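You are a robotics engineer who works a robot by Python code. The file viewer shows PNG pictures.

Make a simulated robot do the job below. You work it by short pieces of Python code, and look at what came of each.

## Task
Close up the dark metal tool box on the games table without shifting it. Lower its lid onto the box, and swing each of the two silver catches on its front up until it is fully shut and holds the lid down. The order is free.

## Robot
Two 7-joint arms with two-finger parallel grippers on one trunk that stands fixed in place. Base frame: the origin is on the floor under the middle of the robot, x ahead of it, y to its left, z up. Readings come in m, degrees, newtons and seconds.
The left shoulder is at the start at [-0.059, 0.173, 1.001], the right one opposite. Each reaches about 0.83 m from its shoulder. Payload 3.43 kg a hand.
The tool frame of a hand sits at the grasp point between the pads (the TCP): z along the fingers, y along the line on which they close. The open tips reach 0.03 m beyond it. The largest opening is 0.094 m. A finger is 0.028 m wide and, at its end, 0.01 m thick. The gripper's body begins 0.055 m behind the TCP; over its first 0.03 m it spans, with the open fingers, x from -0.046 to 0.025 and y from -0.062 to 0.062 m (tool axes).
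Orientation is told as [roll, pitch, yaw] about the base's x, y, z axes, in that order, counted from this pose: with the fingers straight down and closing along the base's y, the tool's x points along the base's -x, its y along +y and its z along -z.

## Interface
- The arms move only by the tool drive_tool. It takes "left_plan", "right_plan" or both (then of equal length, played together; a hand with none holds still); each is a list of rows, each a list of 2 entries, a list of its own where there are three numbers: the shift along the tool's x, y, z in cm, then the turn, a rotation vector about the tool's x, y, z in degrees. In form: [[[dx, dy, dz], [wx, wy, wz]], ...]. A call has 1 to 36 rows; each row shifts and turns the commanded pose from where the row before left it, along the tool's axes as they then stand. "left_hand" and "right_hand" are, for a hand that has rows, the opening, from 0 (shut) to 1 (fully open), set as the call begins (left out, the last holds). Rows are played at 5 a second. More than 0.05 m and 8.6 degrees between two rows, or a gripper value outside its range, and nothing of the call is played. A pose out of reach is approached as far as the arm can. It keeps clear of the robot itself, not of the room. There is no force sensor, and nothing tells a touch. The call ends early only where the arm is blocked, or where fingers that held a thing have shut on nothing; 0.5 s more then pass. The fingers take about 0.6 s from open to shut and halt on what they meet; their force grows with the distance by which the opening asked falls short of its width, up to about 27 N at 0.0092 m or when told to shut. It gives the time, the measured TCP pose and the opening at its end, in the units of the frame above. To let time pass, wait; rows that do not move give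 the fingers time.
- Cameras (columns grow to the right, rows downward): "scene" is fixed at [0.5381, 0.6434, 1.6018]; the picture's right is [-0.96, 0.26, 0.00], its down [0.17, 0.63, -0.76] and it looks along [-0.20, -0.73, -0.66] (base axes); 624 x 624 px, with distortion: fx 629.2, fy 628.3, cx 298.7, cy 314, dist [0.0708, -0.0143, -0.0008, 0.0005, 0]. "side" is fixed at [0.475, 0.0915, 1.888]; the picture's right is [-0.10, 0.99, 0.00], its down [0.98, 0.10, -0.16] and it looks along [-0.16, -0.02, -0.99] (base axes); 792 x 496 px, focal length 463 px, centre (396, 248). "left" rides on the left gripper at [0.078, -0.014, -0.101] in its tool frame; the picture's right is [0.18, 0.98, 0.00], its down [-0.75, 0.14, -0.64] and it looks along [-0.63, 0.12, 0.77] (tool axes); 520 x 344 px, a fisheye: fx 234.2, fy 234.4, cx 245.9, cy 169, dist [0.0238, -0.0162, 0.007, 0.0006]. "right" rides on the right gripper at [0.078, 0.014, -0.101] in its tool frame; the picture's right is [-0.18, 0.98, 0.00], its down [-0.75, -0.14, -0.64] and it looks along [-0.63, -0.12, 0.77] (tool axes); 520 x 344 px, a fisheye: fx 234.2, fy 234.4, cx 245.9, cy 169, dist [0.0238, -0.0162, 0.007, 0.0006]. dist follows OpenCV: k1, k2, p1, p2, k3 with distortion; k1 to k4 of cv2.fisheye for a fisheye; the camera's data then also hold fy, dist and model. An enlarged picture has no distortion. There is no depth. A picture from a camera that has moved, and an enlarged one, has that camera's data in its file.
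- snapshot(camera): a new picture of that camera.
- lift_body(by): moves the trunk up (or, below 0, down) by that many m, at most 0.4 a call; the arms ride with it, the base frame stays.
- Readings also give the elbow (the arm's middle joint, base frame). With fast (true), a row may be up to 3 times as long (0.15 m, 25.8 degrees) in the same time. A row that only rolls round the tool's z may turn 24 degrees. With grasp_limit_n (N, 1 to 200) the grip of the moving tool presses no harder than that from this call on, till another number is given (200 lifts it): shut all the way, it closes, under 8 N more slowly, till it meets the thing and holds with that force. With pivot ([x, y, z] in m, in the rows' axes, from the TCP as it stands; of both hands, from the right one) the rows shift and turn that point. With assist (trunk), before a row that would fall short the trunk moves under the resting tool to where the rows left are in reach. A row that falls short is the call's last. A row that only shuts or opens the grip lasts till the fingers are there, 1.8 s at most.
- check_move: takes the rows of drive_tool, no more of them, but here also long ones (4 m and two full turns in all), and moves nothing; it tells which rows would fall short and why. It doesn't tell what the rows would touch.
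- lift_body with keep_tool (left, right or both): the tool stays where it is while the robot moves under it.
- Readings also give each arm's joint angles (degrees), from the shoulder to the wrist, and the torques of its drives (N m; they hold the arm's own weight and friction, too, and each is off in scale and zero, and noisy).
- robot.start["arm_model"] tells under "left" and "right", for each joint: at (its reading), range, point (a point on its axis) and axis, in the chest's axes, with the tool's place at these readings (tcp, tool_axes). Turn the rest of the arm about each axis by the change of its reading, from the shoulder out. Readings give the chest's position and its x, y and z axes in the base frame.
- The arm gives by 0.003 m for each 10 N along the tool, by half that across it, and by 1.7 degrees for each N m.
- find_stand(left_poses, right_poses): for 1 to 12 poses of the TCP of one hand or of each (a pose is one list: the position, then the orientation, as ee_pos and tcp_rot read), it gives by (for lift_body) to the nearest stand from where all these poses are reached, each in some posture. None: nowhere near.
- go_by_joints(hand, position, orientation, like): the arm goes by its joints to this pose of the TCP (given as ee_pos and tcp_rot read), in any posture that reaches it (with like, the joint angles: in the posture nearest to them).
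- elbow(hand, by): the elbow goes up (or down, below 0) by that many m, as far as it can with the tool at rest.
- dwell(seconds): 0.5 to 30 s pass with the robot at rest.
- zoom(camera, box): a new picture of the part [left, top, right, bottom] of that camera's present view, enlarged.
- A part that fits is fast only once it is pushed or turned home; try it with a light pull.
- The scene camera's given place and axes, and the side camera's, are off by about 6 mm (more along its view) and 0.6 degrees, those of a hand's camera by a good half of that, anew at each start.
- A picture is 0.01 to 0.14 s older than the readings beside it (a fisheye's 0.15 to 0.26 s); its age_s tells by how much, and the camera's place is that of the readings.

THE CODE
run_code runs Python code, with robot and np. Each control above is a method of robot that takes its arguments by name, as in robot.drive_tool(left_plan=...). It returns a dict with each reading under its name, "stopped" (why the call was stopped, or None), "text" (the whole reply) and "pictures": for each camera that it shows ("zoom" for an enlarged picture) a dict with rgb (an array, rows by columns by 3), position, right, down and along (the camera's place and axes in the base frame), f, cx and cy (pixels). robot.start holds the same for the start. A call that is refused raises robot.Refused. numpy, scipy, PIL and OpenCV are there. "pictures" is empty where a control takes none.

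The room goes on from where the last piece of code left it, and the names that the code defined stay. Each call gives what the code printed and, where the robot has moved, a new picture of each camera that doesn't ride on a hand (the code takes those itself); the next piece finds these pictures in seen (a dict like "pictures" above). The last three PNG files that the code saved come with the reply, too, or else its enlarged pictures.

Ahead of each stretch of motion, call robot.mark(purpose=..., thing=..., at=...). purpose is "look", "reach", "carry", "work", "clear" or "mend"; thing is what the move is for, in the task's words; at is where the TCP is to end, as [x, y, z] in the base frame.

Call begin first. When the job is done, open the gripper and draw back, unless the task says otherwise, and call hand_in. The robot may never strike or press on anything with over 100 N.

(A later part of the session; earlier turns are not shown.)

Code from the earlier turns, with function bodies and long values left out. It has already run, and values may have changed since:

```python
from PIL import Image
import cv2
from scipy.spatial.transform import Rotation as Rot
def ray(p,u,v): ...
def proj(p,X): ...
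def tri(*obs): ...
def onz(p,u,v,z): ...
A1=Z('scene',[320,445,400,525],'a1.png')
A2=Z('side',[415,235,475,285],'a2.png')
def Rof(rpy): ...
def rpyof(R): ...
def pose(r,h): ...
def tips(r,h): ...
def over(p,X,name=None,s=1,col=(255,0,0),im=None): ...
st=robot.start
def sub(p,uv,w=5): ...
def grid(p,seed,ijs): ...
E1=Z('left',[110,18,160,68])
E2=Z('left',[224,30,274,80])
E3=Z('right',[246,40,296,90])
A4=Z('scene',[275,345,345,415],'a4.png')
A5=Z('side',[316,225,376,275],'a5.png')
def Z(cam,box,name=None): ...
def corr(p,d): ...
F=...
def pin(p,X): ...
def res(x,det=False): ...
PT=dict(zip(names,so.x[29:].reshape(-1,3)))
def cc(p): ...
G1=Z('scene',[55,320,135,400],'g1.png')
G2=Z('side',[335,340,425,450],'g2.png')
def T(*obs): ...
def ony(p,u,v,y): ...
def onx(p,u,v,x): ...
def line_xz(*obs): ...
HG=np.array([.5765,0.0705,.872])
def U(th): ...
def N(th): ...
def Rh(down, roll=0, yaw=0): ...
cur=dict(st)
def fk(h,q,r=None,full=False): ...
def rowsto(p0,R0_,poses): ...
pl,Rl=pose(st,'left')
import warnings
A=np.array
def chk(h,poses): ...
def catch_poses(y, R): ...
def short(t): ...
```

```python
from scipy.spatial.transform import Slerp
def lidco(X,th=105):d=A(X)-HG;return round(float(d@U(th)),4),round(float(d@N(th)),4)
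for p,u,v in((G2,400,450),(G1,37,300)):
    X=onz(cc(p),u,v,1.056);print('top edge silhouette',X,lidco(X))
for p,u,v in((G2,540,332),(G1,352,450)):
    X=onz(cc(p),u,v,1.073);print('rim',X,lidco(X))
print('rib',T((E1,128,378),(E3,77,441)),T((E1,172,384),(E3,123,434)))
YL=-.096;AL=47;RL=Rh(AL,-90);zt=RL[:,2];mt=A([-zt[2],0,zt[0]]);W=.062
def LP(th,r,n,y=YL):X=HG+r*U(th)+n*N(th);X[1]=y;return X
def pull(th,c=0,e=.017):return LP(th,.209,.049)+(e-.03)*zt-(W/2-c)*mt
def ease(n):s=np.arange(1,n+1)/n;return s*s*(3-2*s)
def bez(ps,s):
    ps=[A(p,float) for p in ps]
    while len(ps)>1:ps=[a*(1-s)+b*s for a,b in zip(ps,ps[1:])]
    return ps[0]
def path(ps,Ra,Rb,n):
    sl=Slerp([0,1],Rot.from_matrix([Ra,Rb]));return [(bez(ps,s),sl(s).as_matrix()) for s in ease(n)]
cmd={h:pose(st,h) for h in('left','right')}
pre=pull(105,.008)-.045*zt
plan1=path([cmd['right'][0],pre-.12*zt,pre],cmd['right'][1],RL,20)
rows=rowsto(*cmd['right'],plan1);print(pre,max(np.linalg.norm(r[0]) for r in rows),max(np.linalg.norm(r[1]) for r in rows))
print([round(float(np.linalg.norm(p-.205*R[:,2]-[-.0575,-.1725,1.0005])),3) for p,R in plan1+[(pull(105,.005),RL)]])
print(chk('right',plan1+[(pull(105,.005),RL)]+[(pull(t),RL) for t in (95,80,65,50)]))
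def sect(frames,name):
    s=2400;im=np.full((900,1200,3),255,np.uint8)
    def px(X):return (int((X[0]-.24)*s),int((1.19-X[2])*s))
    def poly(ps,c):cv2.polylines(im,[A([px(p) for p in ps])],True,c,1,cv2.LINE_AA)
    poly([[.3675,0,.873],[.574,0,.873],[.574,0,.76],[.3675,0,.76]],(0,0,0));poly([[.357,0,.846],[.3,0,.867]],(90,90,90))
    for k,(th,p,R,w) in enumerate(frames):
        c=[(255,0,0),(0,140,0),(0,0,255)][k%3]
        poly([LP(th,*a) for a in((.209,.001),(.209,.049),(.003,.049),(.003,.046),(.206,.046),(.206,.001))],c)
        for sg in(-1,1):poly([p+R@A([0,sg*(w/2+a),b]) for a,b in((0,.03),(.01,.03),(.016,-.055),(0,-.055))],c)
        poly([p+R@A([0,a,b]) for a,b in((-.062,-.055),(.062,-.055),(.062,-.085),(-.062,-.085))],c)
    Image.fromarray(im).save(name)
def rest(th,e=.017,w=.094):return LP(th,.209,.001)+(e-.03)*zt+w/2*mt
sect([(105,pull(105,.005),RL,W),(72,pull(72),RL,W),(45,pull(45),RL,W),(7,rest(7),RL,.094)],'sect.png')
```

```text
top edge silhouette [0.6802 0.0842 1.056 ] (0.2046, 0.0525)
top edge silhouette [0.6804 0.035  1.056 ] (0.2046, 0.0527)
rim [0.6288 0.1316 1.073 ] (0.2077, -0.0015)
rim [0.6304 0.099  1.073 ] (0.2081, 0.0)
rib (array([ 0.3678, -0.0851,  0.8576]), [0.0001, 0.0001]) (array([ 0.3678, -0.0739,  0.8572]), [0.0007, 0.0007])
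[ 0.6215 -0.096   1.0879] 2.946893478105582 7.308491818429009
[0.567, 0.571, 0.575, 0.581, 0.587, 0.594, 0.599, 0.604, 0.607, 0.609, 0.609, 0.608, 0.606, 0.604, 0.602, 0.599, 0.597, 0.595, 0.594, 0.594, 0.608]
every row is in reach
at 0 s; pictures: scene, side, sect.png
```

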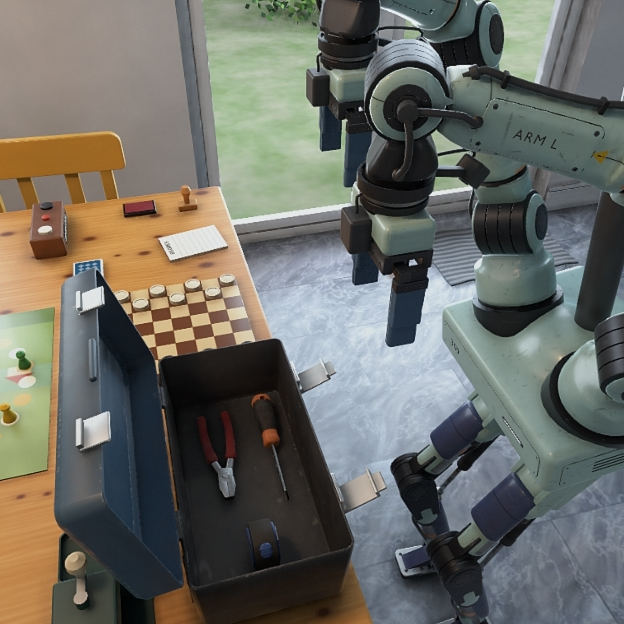

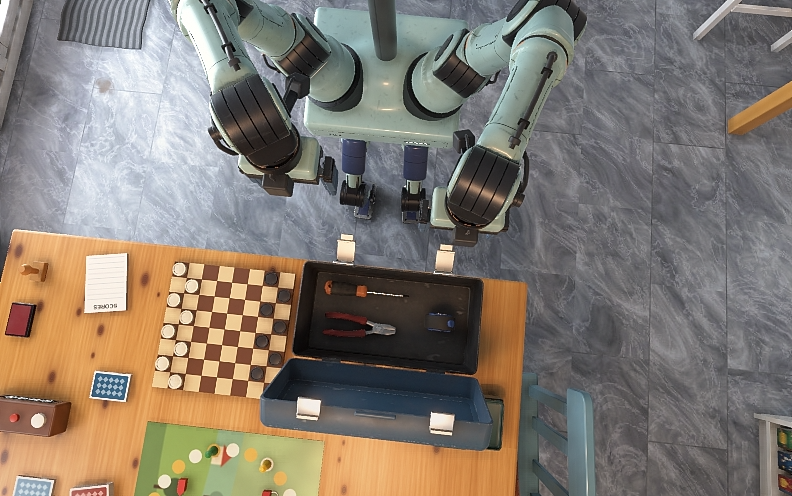

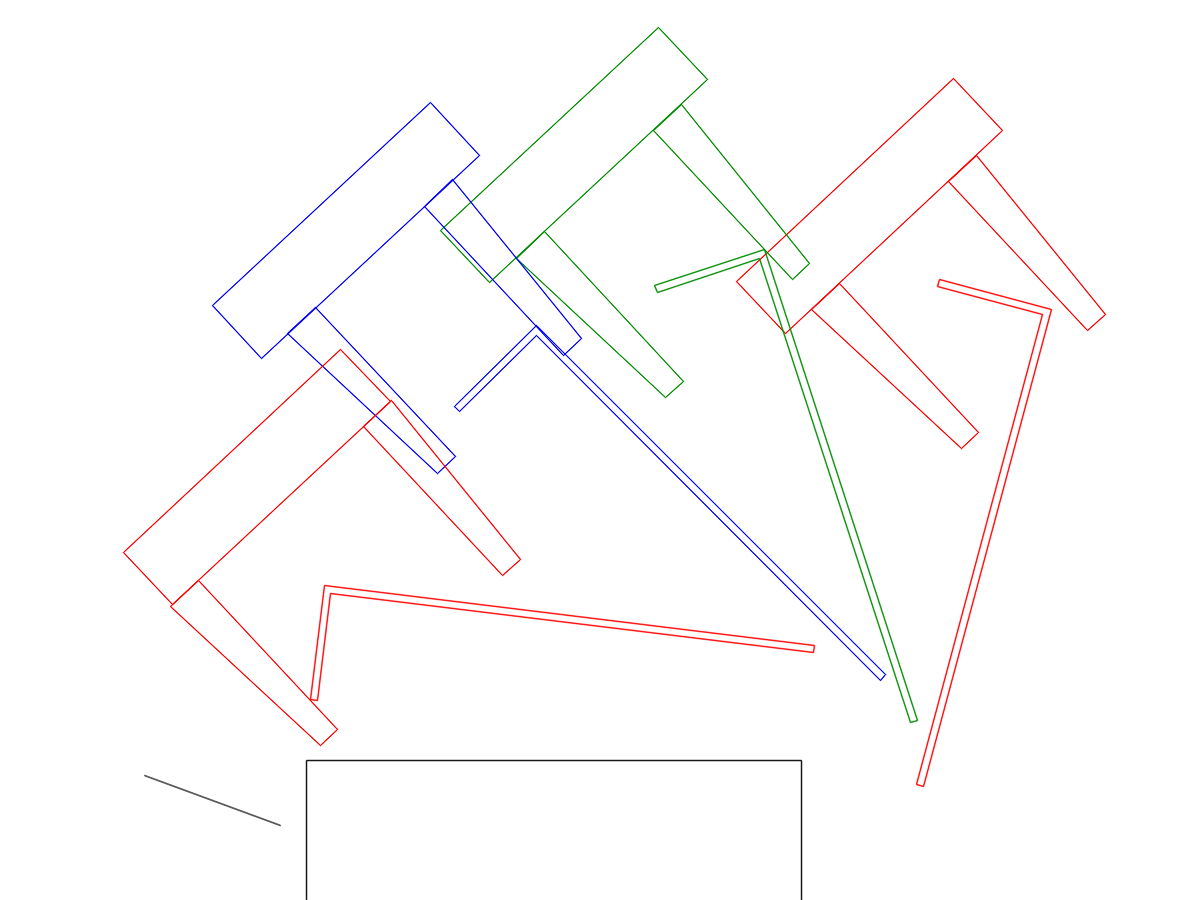

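```python
AL=46;RL=Rh(AL,-90);zt=RL[:,2];mt=A([-zt[2],0,zt[0]]);W=.064;LH=.053
def pull(th,c=0,e=.017):return LP(th,.209,LH)+(e-.03)*zt-(W/2-c)*mt
def go(h,poses,hand=None,**kw):
    global cur
    rows=rowsto(*cmd[h],poses);a={h+'_plan':rows}
    if hand is not None:a[h+'_hand']=float(hand)
    r=robot.drive_tool(**a,**kw);cur={**cur,**r}
    p,R=pose(r,h)
    cmd[h]=poses[-1] if r['stopped'] is None else (p,R)
    print('stopped',r['stopped'],'t',r['clock'],'pos',p,'err mm',((p-poses[-1][0])*1000).round(1),'rot err',Rot.from_matrix(R@poses[-1][1].T).as_rotvec(degrees=True).round(1),'w',r[h+'_gripper_width'])
    print(' q',r[h+'_joint angles'],'tau',r[h+'_joint torques'],'elbow',r[h+'_elbow'],'chest',r['chest position'])
    return r
pre=pull(105,.007)-.045*zt
plan1=path([cmd['right'][0],pre-.09*zt,pre],cmd['right'][1],RL,20)
t=chk('right',plan1+[(pull(105,.004),RL)]+[(pull(t),RL) for t in (95,80,65,50)]);print(t)
if t.startswith('every'):
    robot.mark(purpose='reach',thing='lid of the tool box',at=[float(x) for x in pre])
    r=go('right',plan1,W/.094)
    def lidpts(th,ys=(-.13,)):
        return A([LP(th,r_,n_,y) for y in ys for r_,n_ in [(x,n) for x in np.linspace(.009,.209,11) for n in(0.0,LH)]+[(.209,n) for n in np.linspace(0,LH,5)]])
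    V1=Z('right',[130,30,370,270]);over(cc(V1),np.vstack([lidpts(105),tips(cur,'right')]),'v1.png',s=1.7)
    V2=Z('scene',[20,170,220,370]);over(cc(V2),np.vstack([lidpts(105),tips(cur,'right')]),'v2.png',s=1.4)
```

```text
every row is in reach
stopped None t 4.4 pos [ 0.6218 -0.096   1.0843] err mm [-1.7  0.  -0.2] rot err [ 0.   0.2 -0.1] w 0.0637
 q [-16.8, 39.7, 6.4, 50.2, -44.3, 49.3, -62.7] tau [-5.49, -16.11, 2.29, -6.2, -0.32, -0.85, 0.0] elbow [0.1947, -0.1831, 1.2032] chest [-0.0872, 0.0009, 1.0049]
at 4 s; pictures: scene, side, v1.png, v2.png
```

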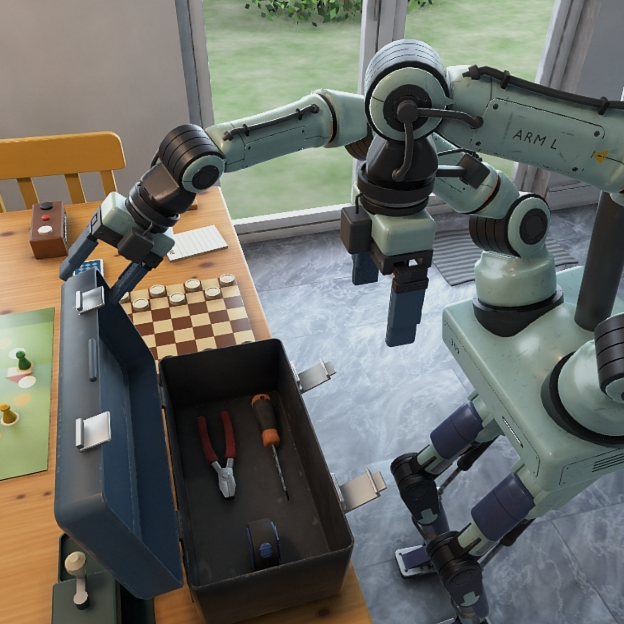

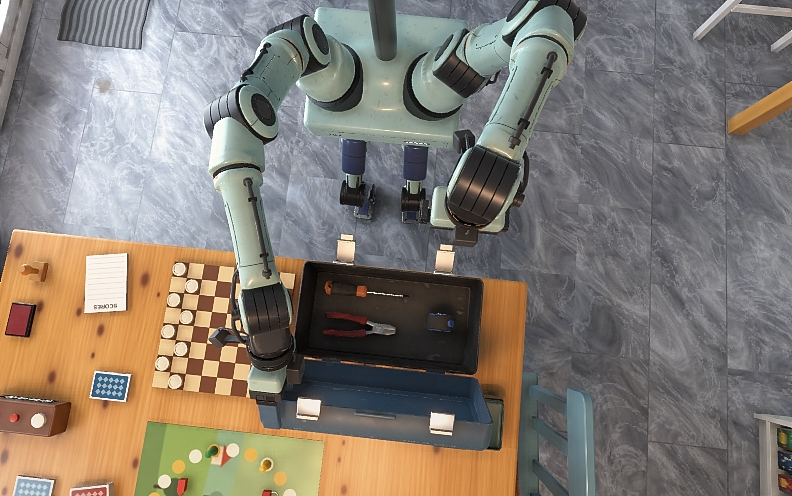

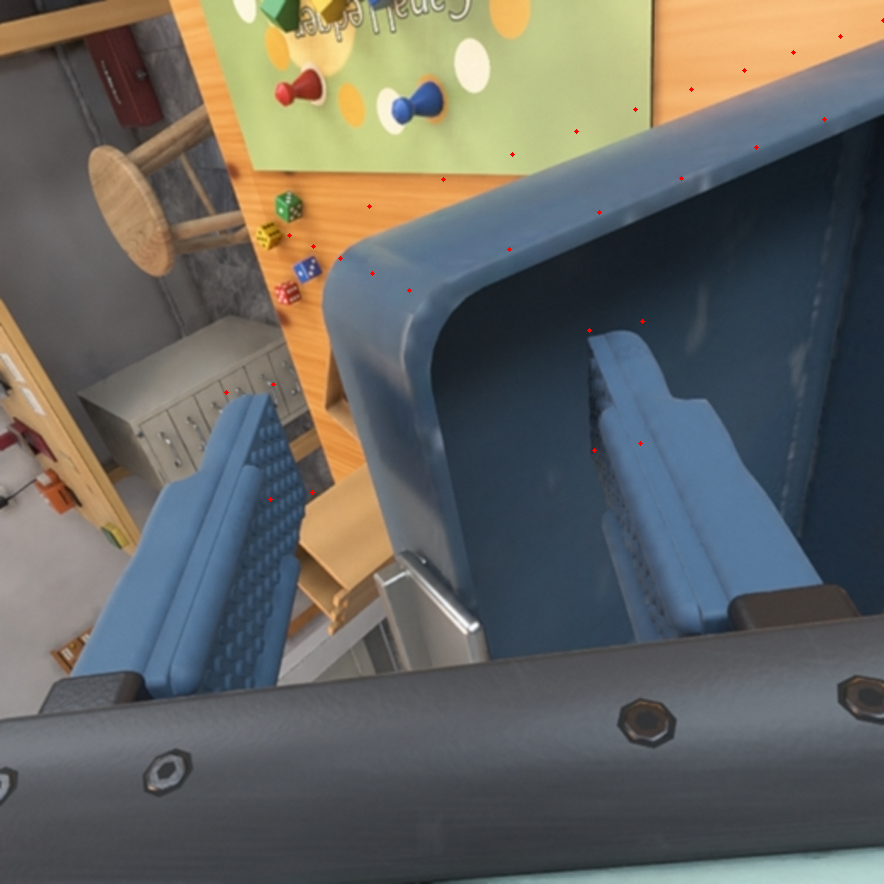

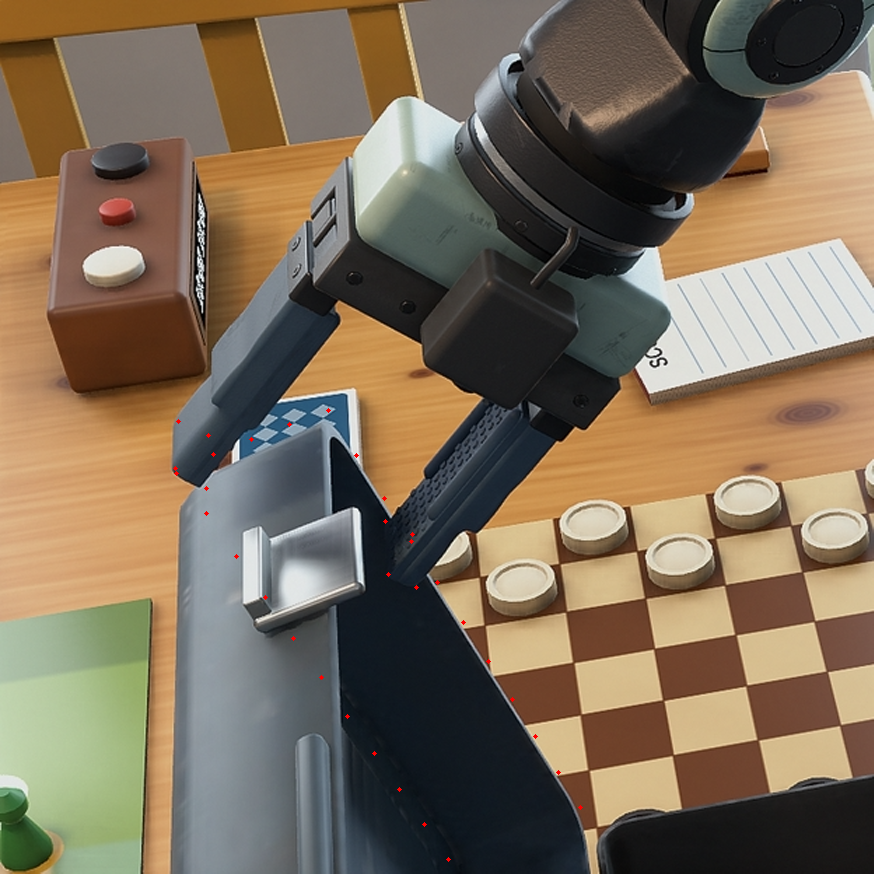

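```python
p,R=pose(cur,'right')
for n,(u,v),o in (('top',(372,480),(G1,37,300)),('rim',(448,500),(G1,347,450))):
    X,_=line_xz((V1,u/1.7,v/1.7),o);X3=A([X[0],YL,X[1]]);print(n,X,lidco(X3),'tool',R.T@(X3-p))
print(T((V1,474/1.7,626/1.7),(V2,356/1.4,511/1.4)),PT['Rkp-'])
print('side wall',[ (lambda o,d:(o+d*((HG-o)@N(105))/(d@N(105))).round(4))(*ray(cc(V1),u/1.7,v/1.7)) for u,v in((550,255),(700,192),(850,130))])
```

```text
top [0.6797 1.0587] (0.207, 0.0514) tool [-0.0001 -0.0241  0.0586]
rim [0.6308 1.0748] (0.2099, -0.0001) tool [-0.      0.0001  0.0131]
(array([ 0.6221, -0.0617,  1.0821]), [0.0002, 0.0002]) [ 0.6211 -0.0604  1.0842]
side wall [array([ 0.6232, -0.1261,  1.0463]), array([ 0.6137, -0.126 ,  1.0108]), array([ 0.6023, -0.1256,  0.9683])]
at 4 s; pictures: none, as the robot has not moved
```

```python
def L(p):return [float(x) for x in p]
end=pull(105,.001,.018)
robot.mark(purpose='reach',thing='lid of the tool box',at=L(end))
r=go('right',path([cmd['right'][0],pull(105,.006,.018),end],RL,RL,6))
if r['stopped'] is None:
    ths=105-55*ease(17)
    pl_=[(pull(t,.001-.003*min(1,(105-t)/3),.018),RL) for t in ths]
    robot.mark(purpose='work',thing='lid of the tool box',at=L(pl_[-1][0]))
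    r=go('right',pl_)
V1=Z('right',[130,30,370,270]);over(cc(V1),np.vstack([lidpts(50,(-.127,)),tips(cur,'right')]),'v1.png',s=1.7)
V2=Z('scene',[100,180,400,480]);over(cc(V2),np.vstack([lidpts(50,(-.127,)),tips(cur,'right')]),'v2.png',s=1.4)
```

```text
stopped None t 6.0 pos [ 0.6492 -0.0954  1.0471] err mm [-2.   0.6 -0.2] rot err [ 0.   0.2 -0.2] w 0.0637
 q [-15.0, 47.3, 6.7, 42.3, -43.5, 48.2, -65.1] tau [-6.47, -18.08, 1.69, -5.91, -0.45, -0.88, 0.12] elbow [0.2188, -0.1711, 1.1663] chest [-0.0872, 0.0009, 1.0049]
stopped None t 9.7 pos [ 0.4485 -0.0965  1.0497] err mm [-1.5 -0.5 -1.5] rot err [-0.  -0.   0.4] w 0.0644
 q [-28.0, 9.3, -3.0, 108.1, -66.6, 34.4, -26.6] tau [-4.16, -10.37, 3.04, -6.43, -0.65, -0.51, 0.13] elbow [0.0626, -0.2475, 1.2947] chest [-0.0872, 0.0009, 1.0049]
at 10 s; pictures: scene, side, v1.png, v2.png
```

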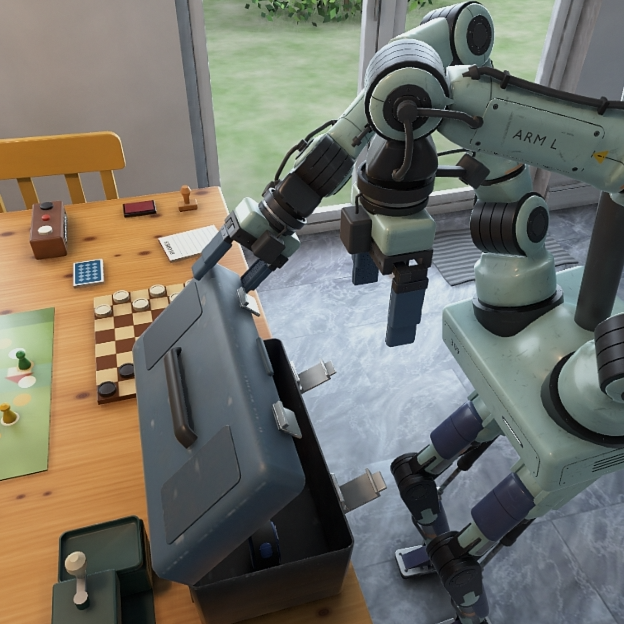

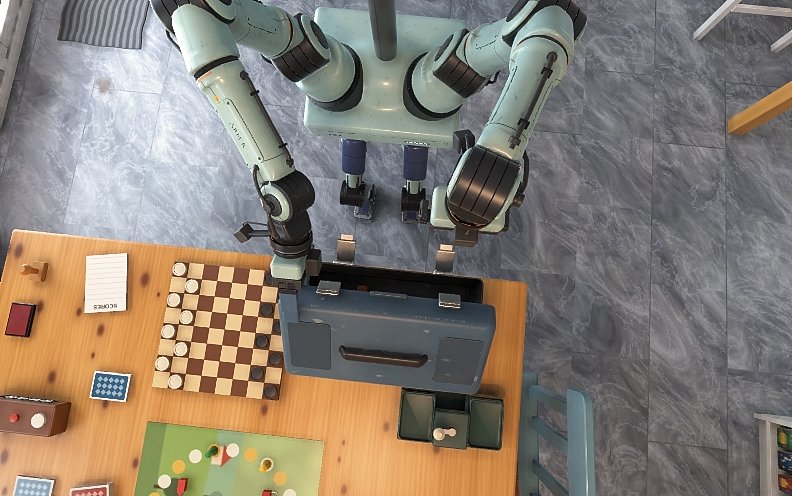

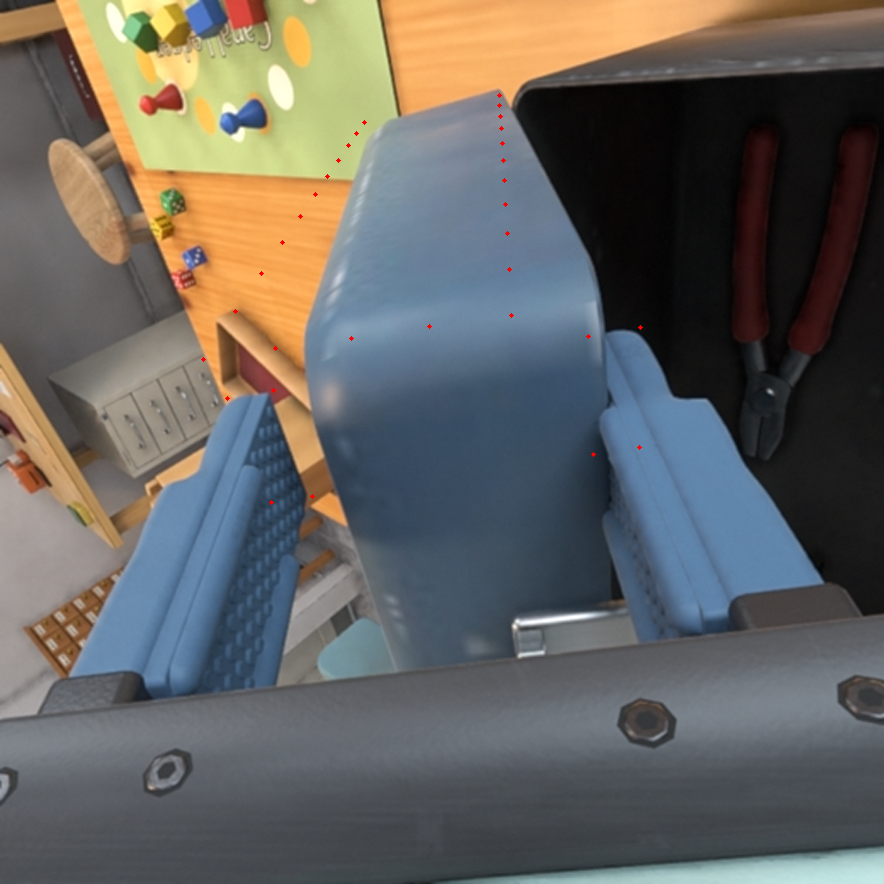

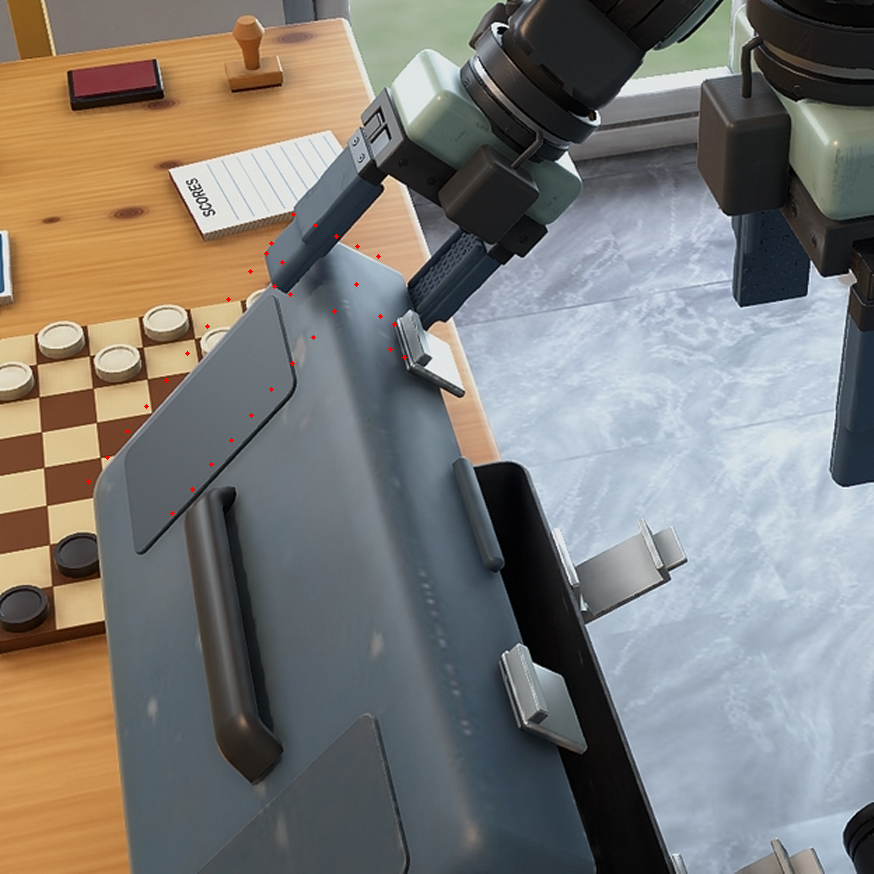

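```python
p0=cmd['right'][0]
th0=min(np.arange(35,50,.1),key=lambda t:np.linalg.norm(rest(t,.017)-p0));off=p0-rest(th0,.017);print(th0,off)
def tipT(x,z):return A([x,YL,z])-.03*zt+.047*mt
pl_=[(rest(th0+(6.5-th0)*s,.017-.003*s)+off*(1-s),RL) for s in ease(13)]
print('tip',pl_[-1][0]+.03*zt-.047*mt)
t=chk('right',pl_+[(tipT(.372,.881),RL),(tipT(.362,.872),RL),(tipT(.355,.875),RL)]);print(t)
if t.startswith('every'):
    robot.mark(purpose='work',thing='lid of the tool box',at=L(pl_[-1][0]))
    r=go('right',pl_,1.0)
    rimpts=A([[.368,y,.873] for y in np.arange(-.115,.27,.01)]+[[x,-.127,.873] for x in np.arange(.38,.57,.01)])
    V1=Z('right',[230,40,410,220]);over(cc(V1),np.vstack([rimpts,tips(cur,'right')]),'v1.png',s=1.7)
    V2=Z('scene',[220,280,360,420]);over(cc(V2),np.vstack([rimpts,tips(cur,'right')]),'v2.png',s=1.4)
    V3=Z('left',[75,25,155,105]);over(cc(V3),np.vstack([rimpts,tips(cur,'right')]),'v3.png',s=1.7)
```

```text
41.9000000000001 [ 0.0036  0.     -0.0031]
tip [ 0.3787 -0.096   0.8866]
every row is in reach
stopped None t 12.9 pos [ 0.3895 -0.0957  0.9411] err mm [-2.2  0.3  0.3] rot err [ 0.  -0.1  0.3] w 0.094
 q [-27.3, 11.9, -5.9, 129.9, -108.5, 29.7, 20.1] tau [-2.69, -9.57, 2.67, -6.07, -0.79, 0.39, 0.07] elbow [0.0777, -0.2386, 1.2903] chest [-0.0872, 0.0008, 1.0049]
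at 13 s; pictures: scene, side, v1.png, v2.png, v3.png
```

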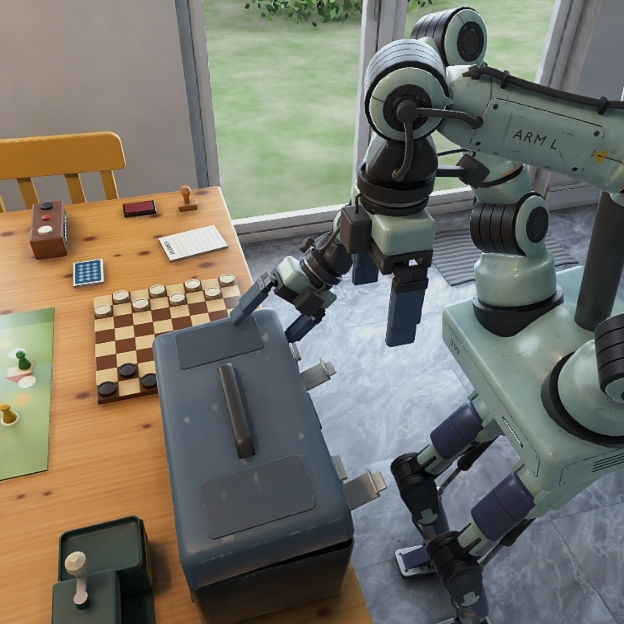

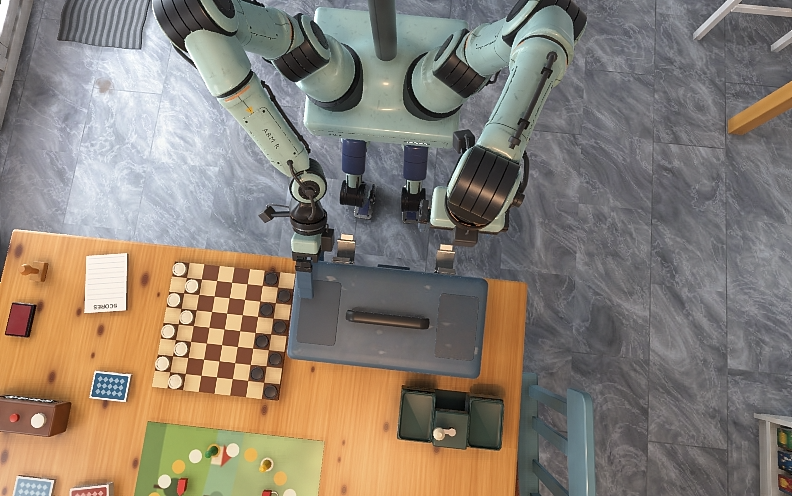

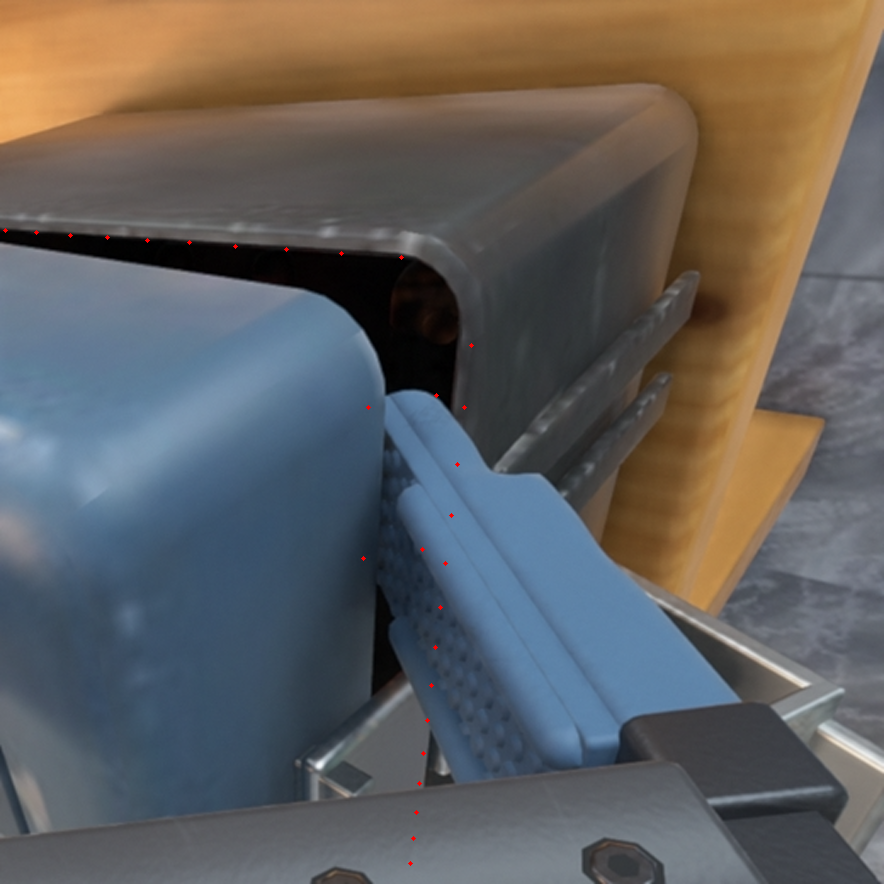

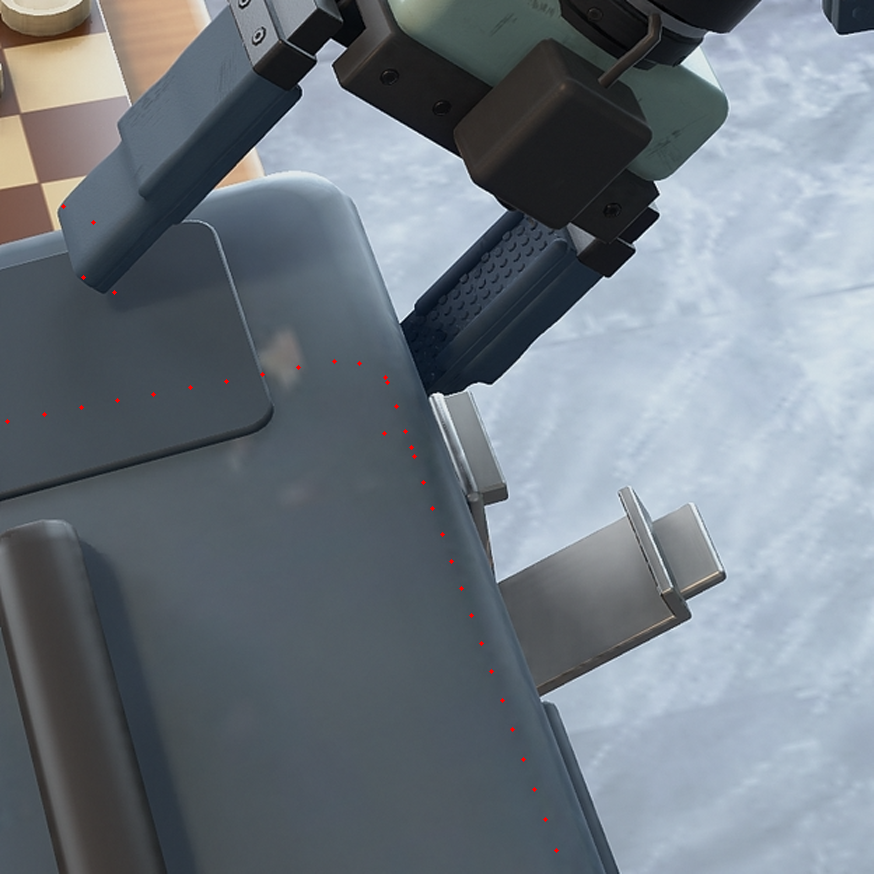

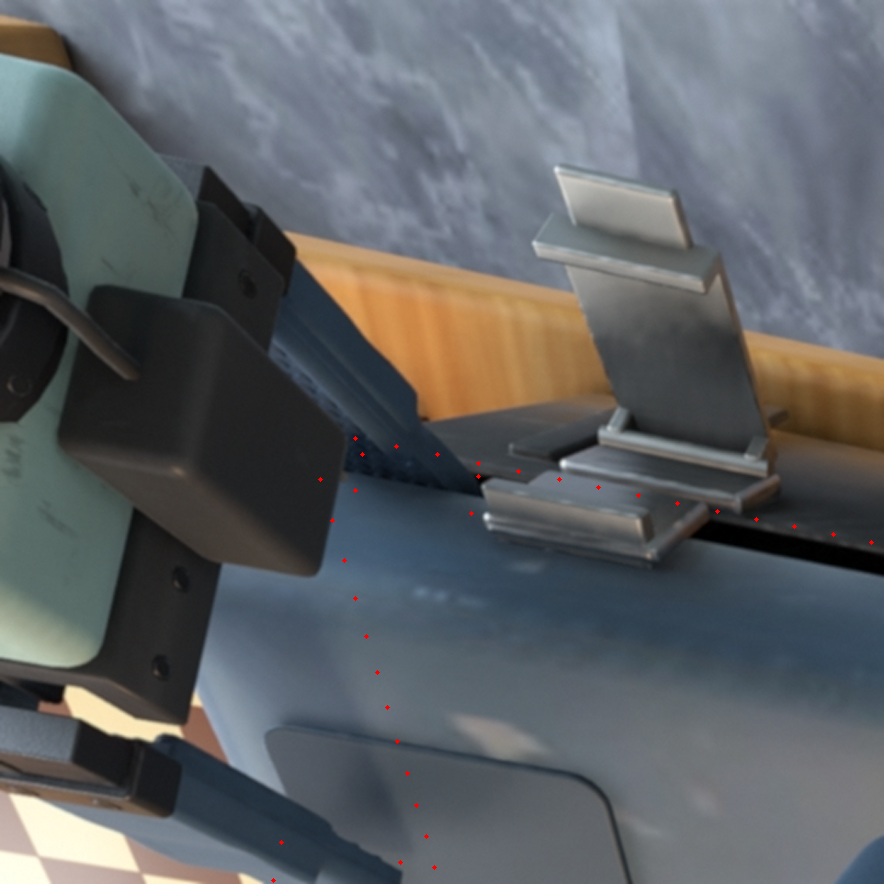

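```python
RC=Rh(60,-90);zc=RC[:,2];mc=A([-zc[2],0,zc[0]])
def fromQ(x,y,z):return A([x,y,z])-.03*zc-.01*mc
YR,YLc=-.0413,.1824
pa=[(tipT(x,z),RL) for x,z in((.3775,.8855),(.375,.883),(.3725,.8803),(.370,.8775),(.368,.8757),(.3655,.875),(.362,.875))]
back=A([.325,-.096,.922])
pb=path([pa[-1][0],back],RL,RC,6)
under=fromQ(.2995,YR,.851)
pc=path([back,A([.275,-.09,.918]),A([.262,YR-.005,.888]),under],RC,RC,9)
for p,R in pb:print('low tip',p+R@A([0,.047,.03]),'up tip',p+R@A([0,-.047,.03]))
for p,R in pc:print('Q',p+.03*zc+.01*mc,np.linalg.norm(p-.205*zc-[-.0575,-.1725,1.0005]).round(3))
t=chk('right',pa+pb+pc);print(t)
if t.startswith('every'):
    robot.mark(purpose='work',thing='lid of the tool box',at=L(pa[-1][0]))
    r=go('right',pa)
    if r['stopped'] is None:
        robot.mark(purpose='clear',thing='lid of the tool box',at=L(back))
        r=go('right',pb)
    V1=Z('right',[130,30,370,270]);over(cc(V1),np.vstack([rimpts,tips(cur,'right')]),'v1.png',s=1.7)
    V2=Z('scene',[290,440,410,560],'v2.png')
    V3=Z('left',[219,30,279,90]);over(cc(V3),[PT[k] for k in PT],'v3.png',s=1.7)
```

```text
low tip [ 0.3573 -0.096   0.8747] up tip [ 0.4261 -0.096   0.9388]
low tip [ 0.3456 -0.096   0.8741] up tip [ 0.4173 -0.096   0.9349]
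low tip [ 0.3305 -0.096   0.8734] up tip [ 0.4056 -0.096   0.9299]
low tip [ 0.3154 -0.096   0.8729] up tip [ 0.3937 -0.096   0.9249]
low tip [ 0.3039 -0.096   0.8726] up tip [ 0.3844 -0.096   0.9211]
low tip [ 0.2993 -0.096   0.8725] up tip [ 0.3807 -0.096   0.9195]
Q [ 0.3436 -0.0953  0.9005] 0.302
Q [ 0.3315 -0.0921  0.8983] 0.291
Q [ 0.3171 -0.0851  0.8934] 0.279
Q [ 0.3047 -0.0744  0.8854] 0.269
Q [ 0.2969 -0.0622  0.8754] 0.264
Q [ 0.2943 -0.0517  0.8656] 0.264
Q [ 0.2956 -0.0449  0.8577] 0.266
Q [ 0.2982 -0.0419  0.8527] 0.269
Q [ 0.2995 -0.0413  0.851 ] 0.27
every row is in reach
stopped None t 14.8 pos [ 0.3723 -0.0956  0.9285] err mm [-2.7  0.4 -0.7] rot err [ 0.  -0.1  0.4] w 0.094
 q [-27.0, 11.7, -5.1, 133.8, -113.9, 31.5, 26.6] tau [-3.55, -9.46, 2.24, -4.22, -0.39, 0.45, 0.0] elbow [0.0742, -0.2402, 1.2887] chest [-0.0872, 0.0009, 1.0049]
stopped None t 16.6 pos [ 0.3256 -0.0957  0.9305] err mm [0.6 0.3 8.5] rot err [ 0.3 -1.7  0.2] w 0.094
 q [-28.9, 6.4, -4.0, 134.5, -80.0, 30.4, -3.2] tau [-0.73, -1.81, 0.62, 3.3, 1.51, -0.19, 0.08] elbow [0.051, -0.2504, 1.2953] chest [-0.0871, 0.001, 1.005]
at 17 s; pictures: scene, side, v1.png, v2.png, v3.png
```

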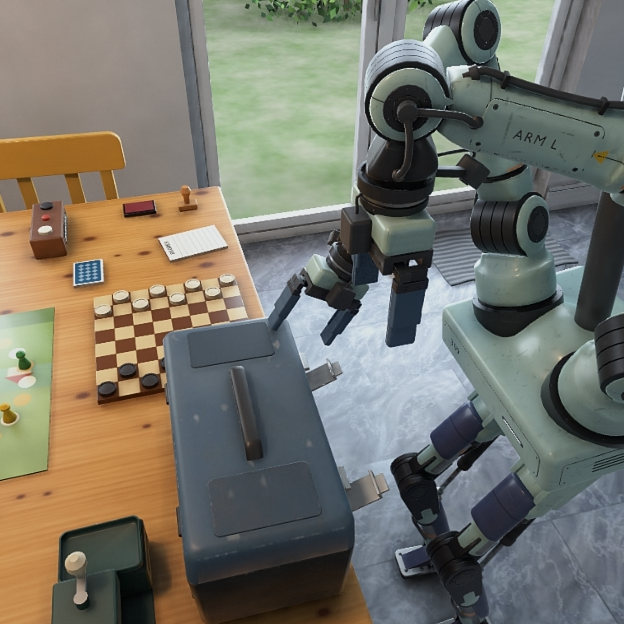

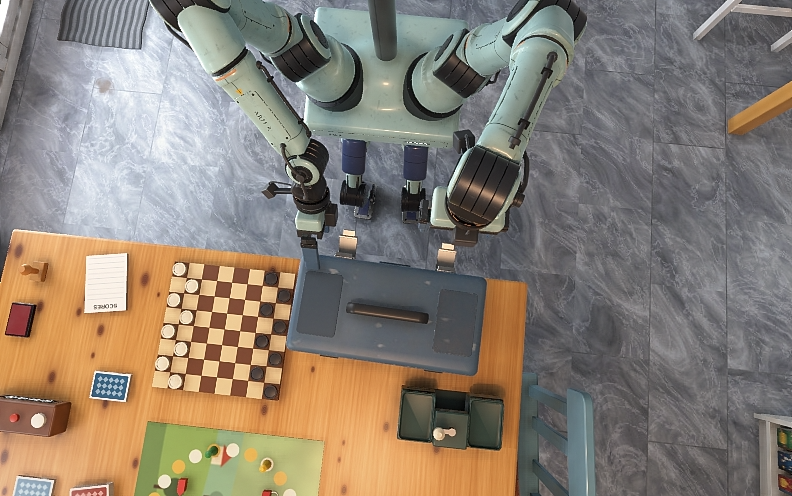

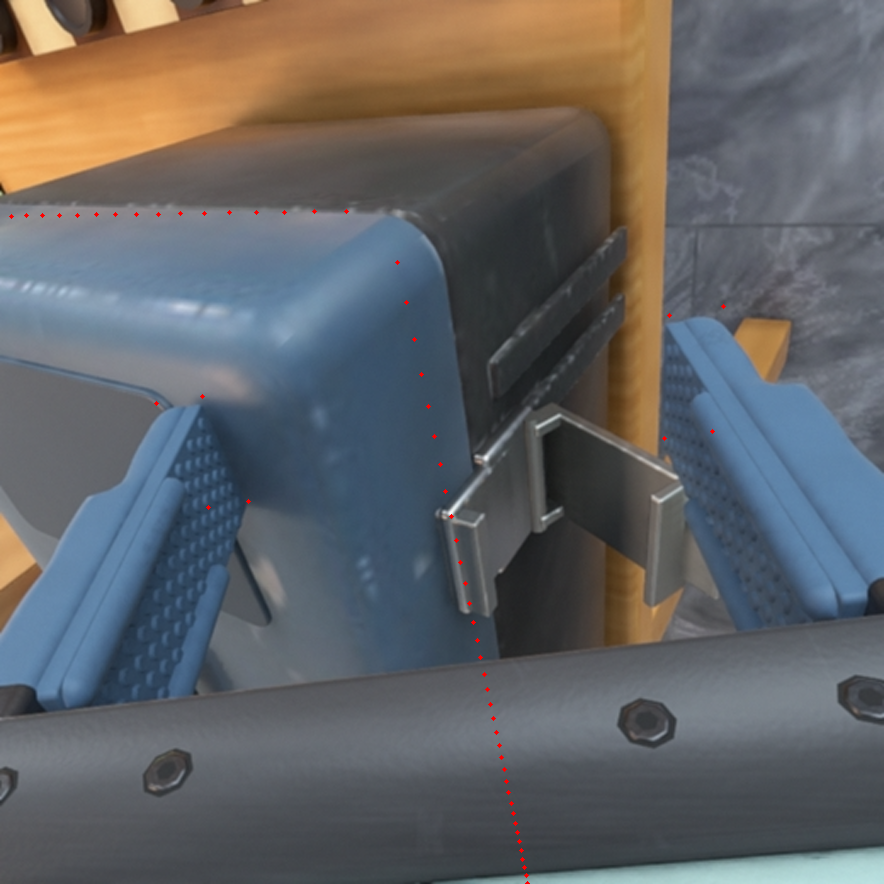

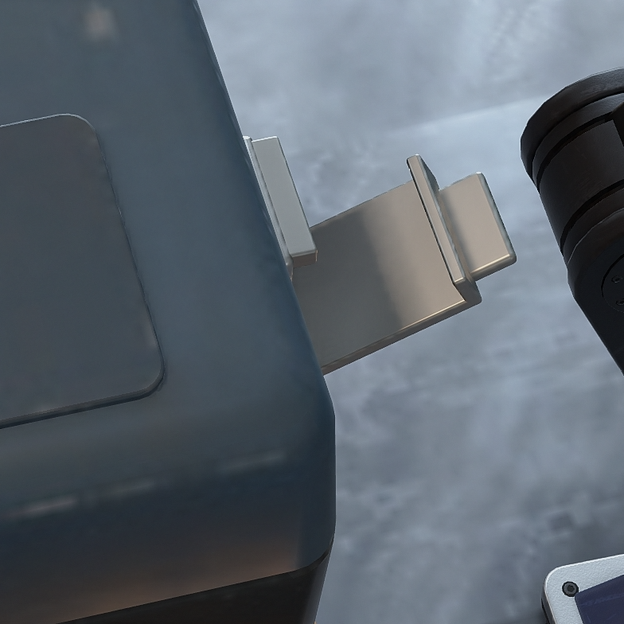

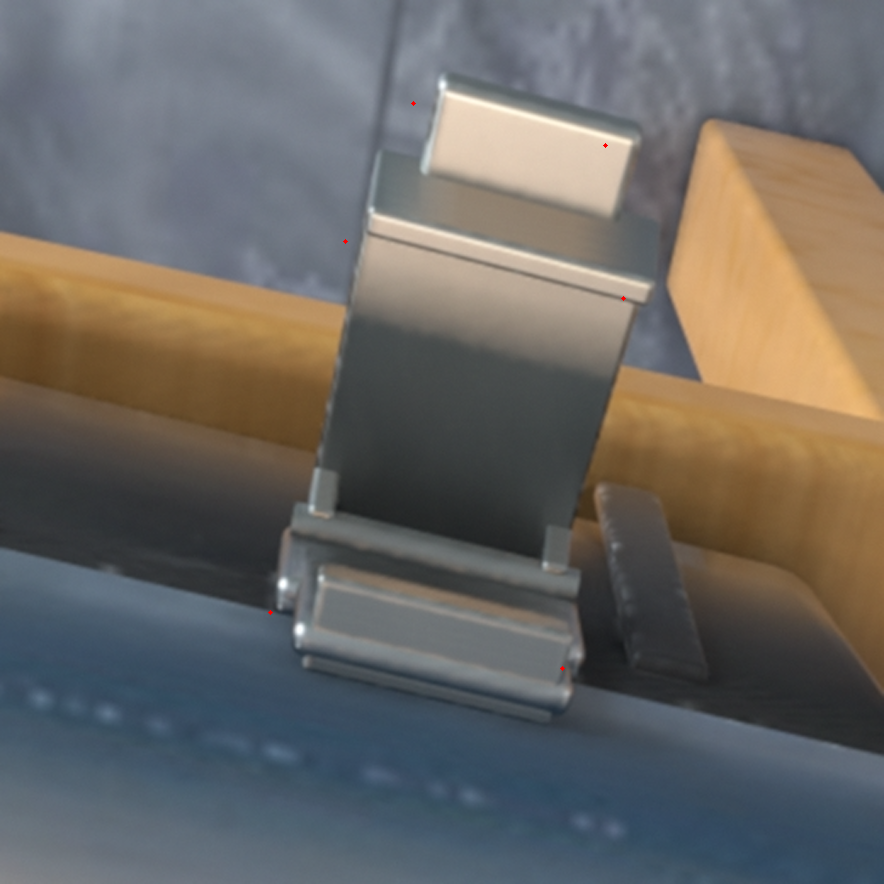

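```python
A2b=Z('side',[415,235,475,285]);A5b=Z('side',[316,225,376,275]);A1b=Z('scene',[320,445,400,525]);A4b=Z('scene',[275,345,345,415]);E1b=Z('left',[110,18,160,68]);E2b=Z('left',[224,30,274,80])
def track(a,b,u,v,w=28,s=110):
    ga=cv2.cvtColor(a['rgb'],cv2.COLOR_RGB2GRAY);gb=cv2.cvtColor(b['rgb'],cv2.COLOR_RGB2GRAY)
    pad=w+s;ga=cv2.copyMakeBorder(ga,*[pad]*4,cv2.BORDER_REPLICATE);gb=cv2.copyMakeBorder(gb,*[pad]*4,cv2.BORDER_REPLICATE)
    U_,V_=u+pad,v+pad
    m=cv2.matchTemplate(gb[V_-w-s:V_+w+s+1,U_-w-s:U_+w+s+1],ga[V_-w:V_+w+1,U_-w:U_+w+1],cv2.TM_CCOEFF_NORMED)
    _,q,_,l=cv2.minMaxLoc(m);return u+l[0]-s,v+l[1]-s,round(q,2)
new={id(A2):A2b,id(A5):A5b,id(A1):A1b,id(A4):A4b,id(E1):E1b,id(E2):E2b}
for n in ('Ltab-','Ltab+','Lhook-','Rtab-','Rtab+','Rhook-'):
    out=[]
    for p,u,v in F[n]:
        if id(p) in new:
            u2,v2,q=track(p,new[id(p)],u,v);out.append((p['cam'],((onz(cc(p),u2,v2,PT[n][2])-onz(cc(p),u,v,PT[n][2]))[:2]*1000).round(1).tolist(),q))
    print(n,out)
print(tips(cur,'right'))
Image.fromarray(np.vstack([A5['rgb'],A5b['rgb']])).save('cmp.png')
```

```text
Ltab- [('scene', [-3.0, 3.6], 0.66), ('side', [-2.9, 3.6], 0.99), ('left', [-2.7, 3.5], 0.93)]
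Ltab+ [('scene', [-2.3, 3.5], 0.95), ('left', [-2.1, 3.2], 0.98)]
Lhook- [('scene', [-3.2, 3.0], 0.79), ('side', [-3.1, 3.3], 0.97), ('left', [-3.0, 3.0], 0.96)]
Rtab- [('scene', [-10.3, 3.9], 0.69), ('side', [-10.1, 3.7], 0.97), ('left', [-10.0, 3.2], 0.76)]
Rtab+ [('scene', [-9.7, 3.7], 0.91), ('side', [-9.6, 3.6], 0.97), ('left', [24.2, -22.0], 0.86)]
Rhook- [('scene', [-10.5, 3.4], 0.54), ('side', [-10.4, 3.2], 0.94), ('left', [-10.5, 2.9], 0.83)]
[[ 0.3813 -0.0815  0.9297]
 [ 0.3814 -0.1095  0.9296]
 [ 0.3898 -0.0815  0.935 ]
 [ 0.3899 -0.1095  0.9349]
 [ 0.3013 -0.0815  0.8804]
 [ 0.3014 -0.1095  0.8802]
 [ 0.2928 -0.0815  0.8751]
 [ 0.2929 -0.1095  0.875 ]]
at 17 s; pictures: cmp.png
```

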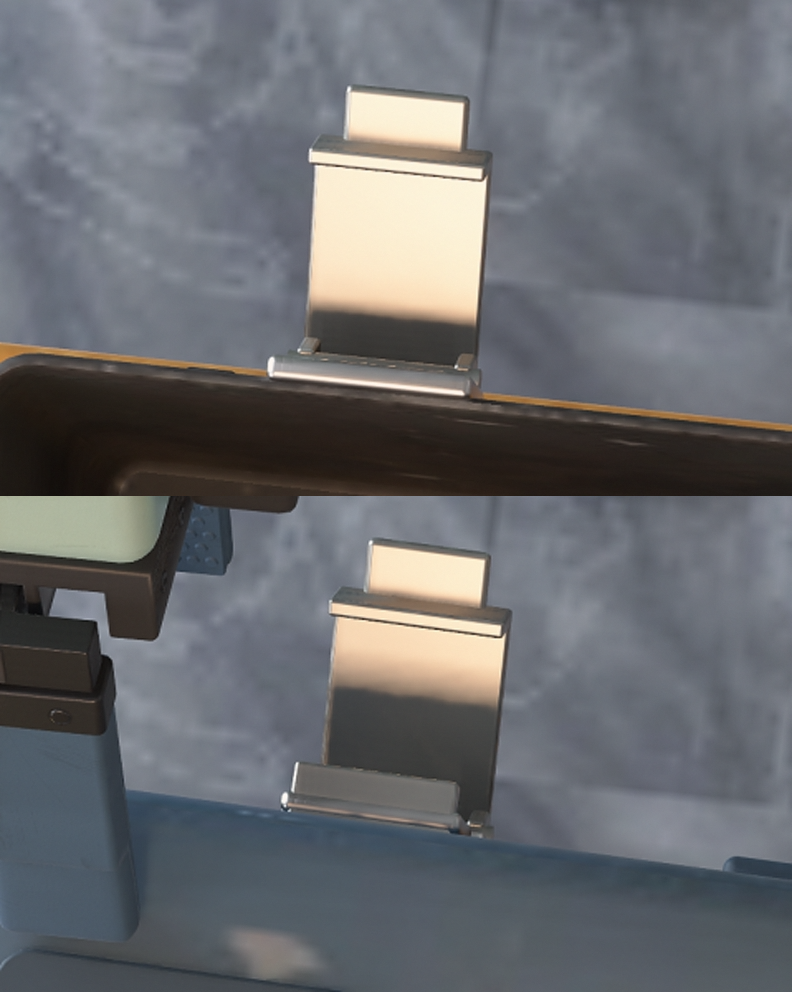

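```python
tgt=back+A([.014,0,.002])
robot.mark(purpose='mend',thing='tool box',at=L(tgt+[0,0,.007]))
r=go('right',path([back,tgt],RC,RC,5))
def shift(names_=('Ltab-','Ltab+','Lhook-','Rtab-','Rtab+','Rhook-')):
    new={id(A2):Z('side',[415,235,475,285]),id(A5):Z('side',[316,225,376,275]),id(A1):Z('scene',[320,445,400,525]),id(A4):Z('scene',[275,345,345,415]),id(E1):Z('left',[110,18,160,68]),id(E2):Z('left',[224,30,274,80])}
    for n in names_:
        out=[]
        for p,u,v in F[n]:
            if id(p) in new:
                u2,v2,q=track(p,new[id(p)],u,v);out.append((p['cam'],((onz(cc(p),u2,v2,PT[n][2])-onz(cc(p),u,v,PT[n][2]))[:2]*1000).round(1).tolist(),q))
        print(n,out)
shift()
V1=Z('right',[240,110,350,220]);over(cc(V1),np.vstack([rimpts,[PT[k] for k in PT]]),'v1.png',s=1.7)
V2=Z('scene',[275,335,355,415],'v2.png')
V3=Z('left',[105,18,165,78],'v3.png')
```

```text
stopped None t 17.9 pos [ 0.3334 -0.096   0.93  ] err mm [-5.6  0.   6. ] rot err [ 0.1 -1.2  0.1] w 0.0939
 q [-28.3, 7.4, -4.2, 132.5, -77.7, 30.2, -6.2] tau [-0.27, -3.16, 0.43, -3.84, -0.03, -0.43, -0.01] elbow [0.0551, -0.2477, 1.2925] chest [-0.0905, 0.0008, 1.0055]
Ltab- [('scene', [-1.0, 1.6], 0.71), ('side', [-0.9, 1.7], 0.99), ('left', [-0.3, 1.7], 0.95)]
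Ltab+ [('scene', [-0.5, 1.6], 0.97), ('left', [-0.1, 1.3], 0.98)]
Lhook- [('scene', [-1.1, 1.6], 0.79), ('side', [-1.1, 1.5], 0.98), ('left', [-0.5, 1.5], 0.96)]
Rtab- [('scene', [-4.7, 1.8], 0.8), ('side', [-4.5, 1.7], 0.97), ('left', [-4.2, 1.6], 0.88)]
Rtab+ [('scene', [-4.2, 1.7], 0.94), ('side', [-4.3, 1.5], 0.99), ('left', [-3.7, 1.7], 0.96)]
Rhook- [('scene', [-4.8, 1.3], 0.61), ('side', [-4.7, 1.4], 0.96), ('left', [-4.6, 1.4], 0.85)]
at 18 s; pictures: scene, side, v1.png, v2.png, v3.png
```

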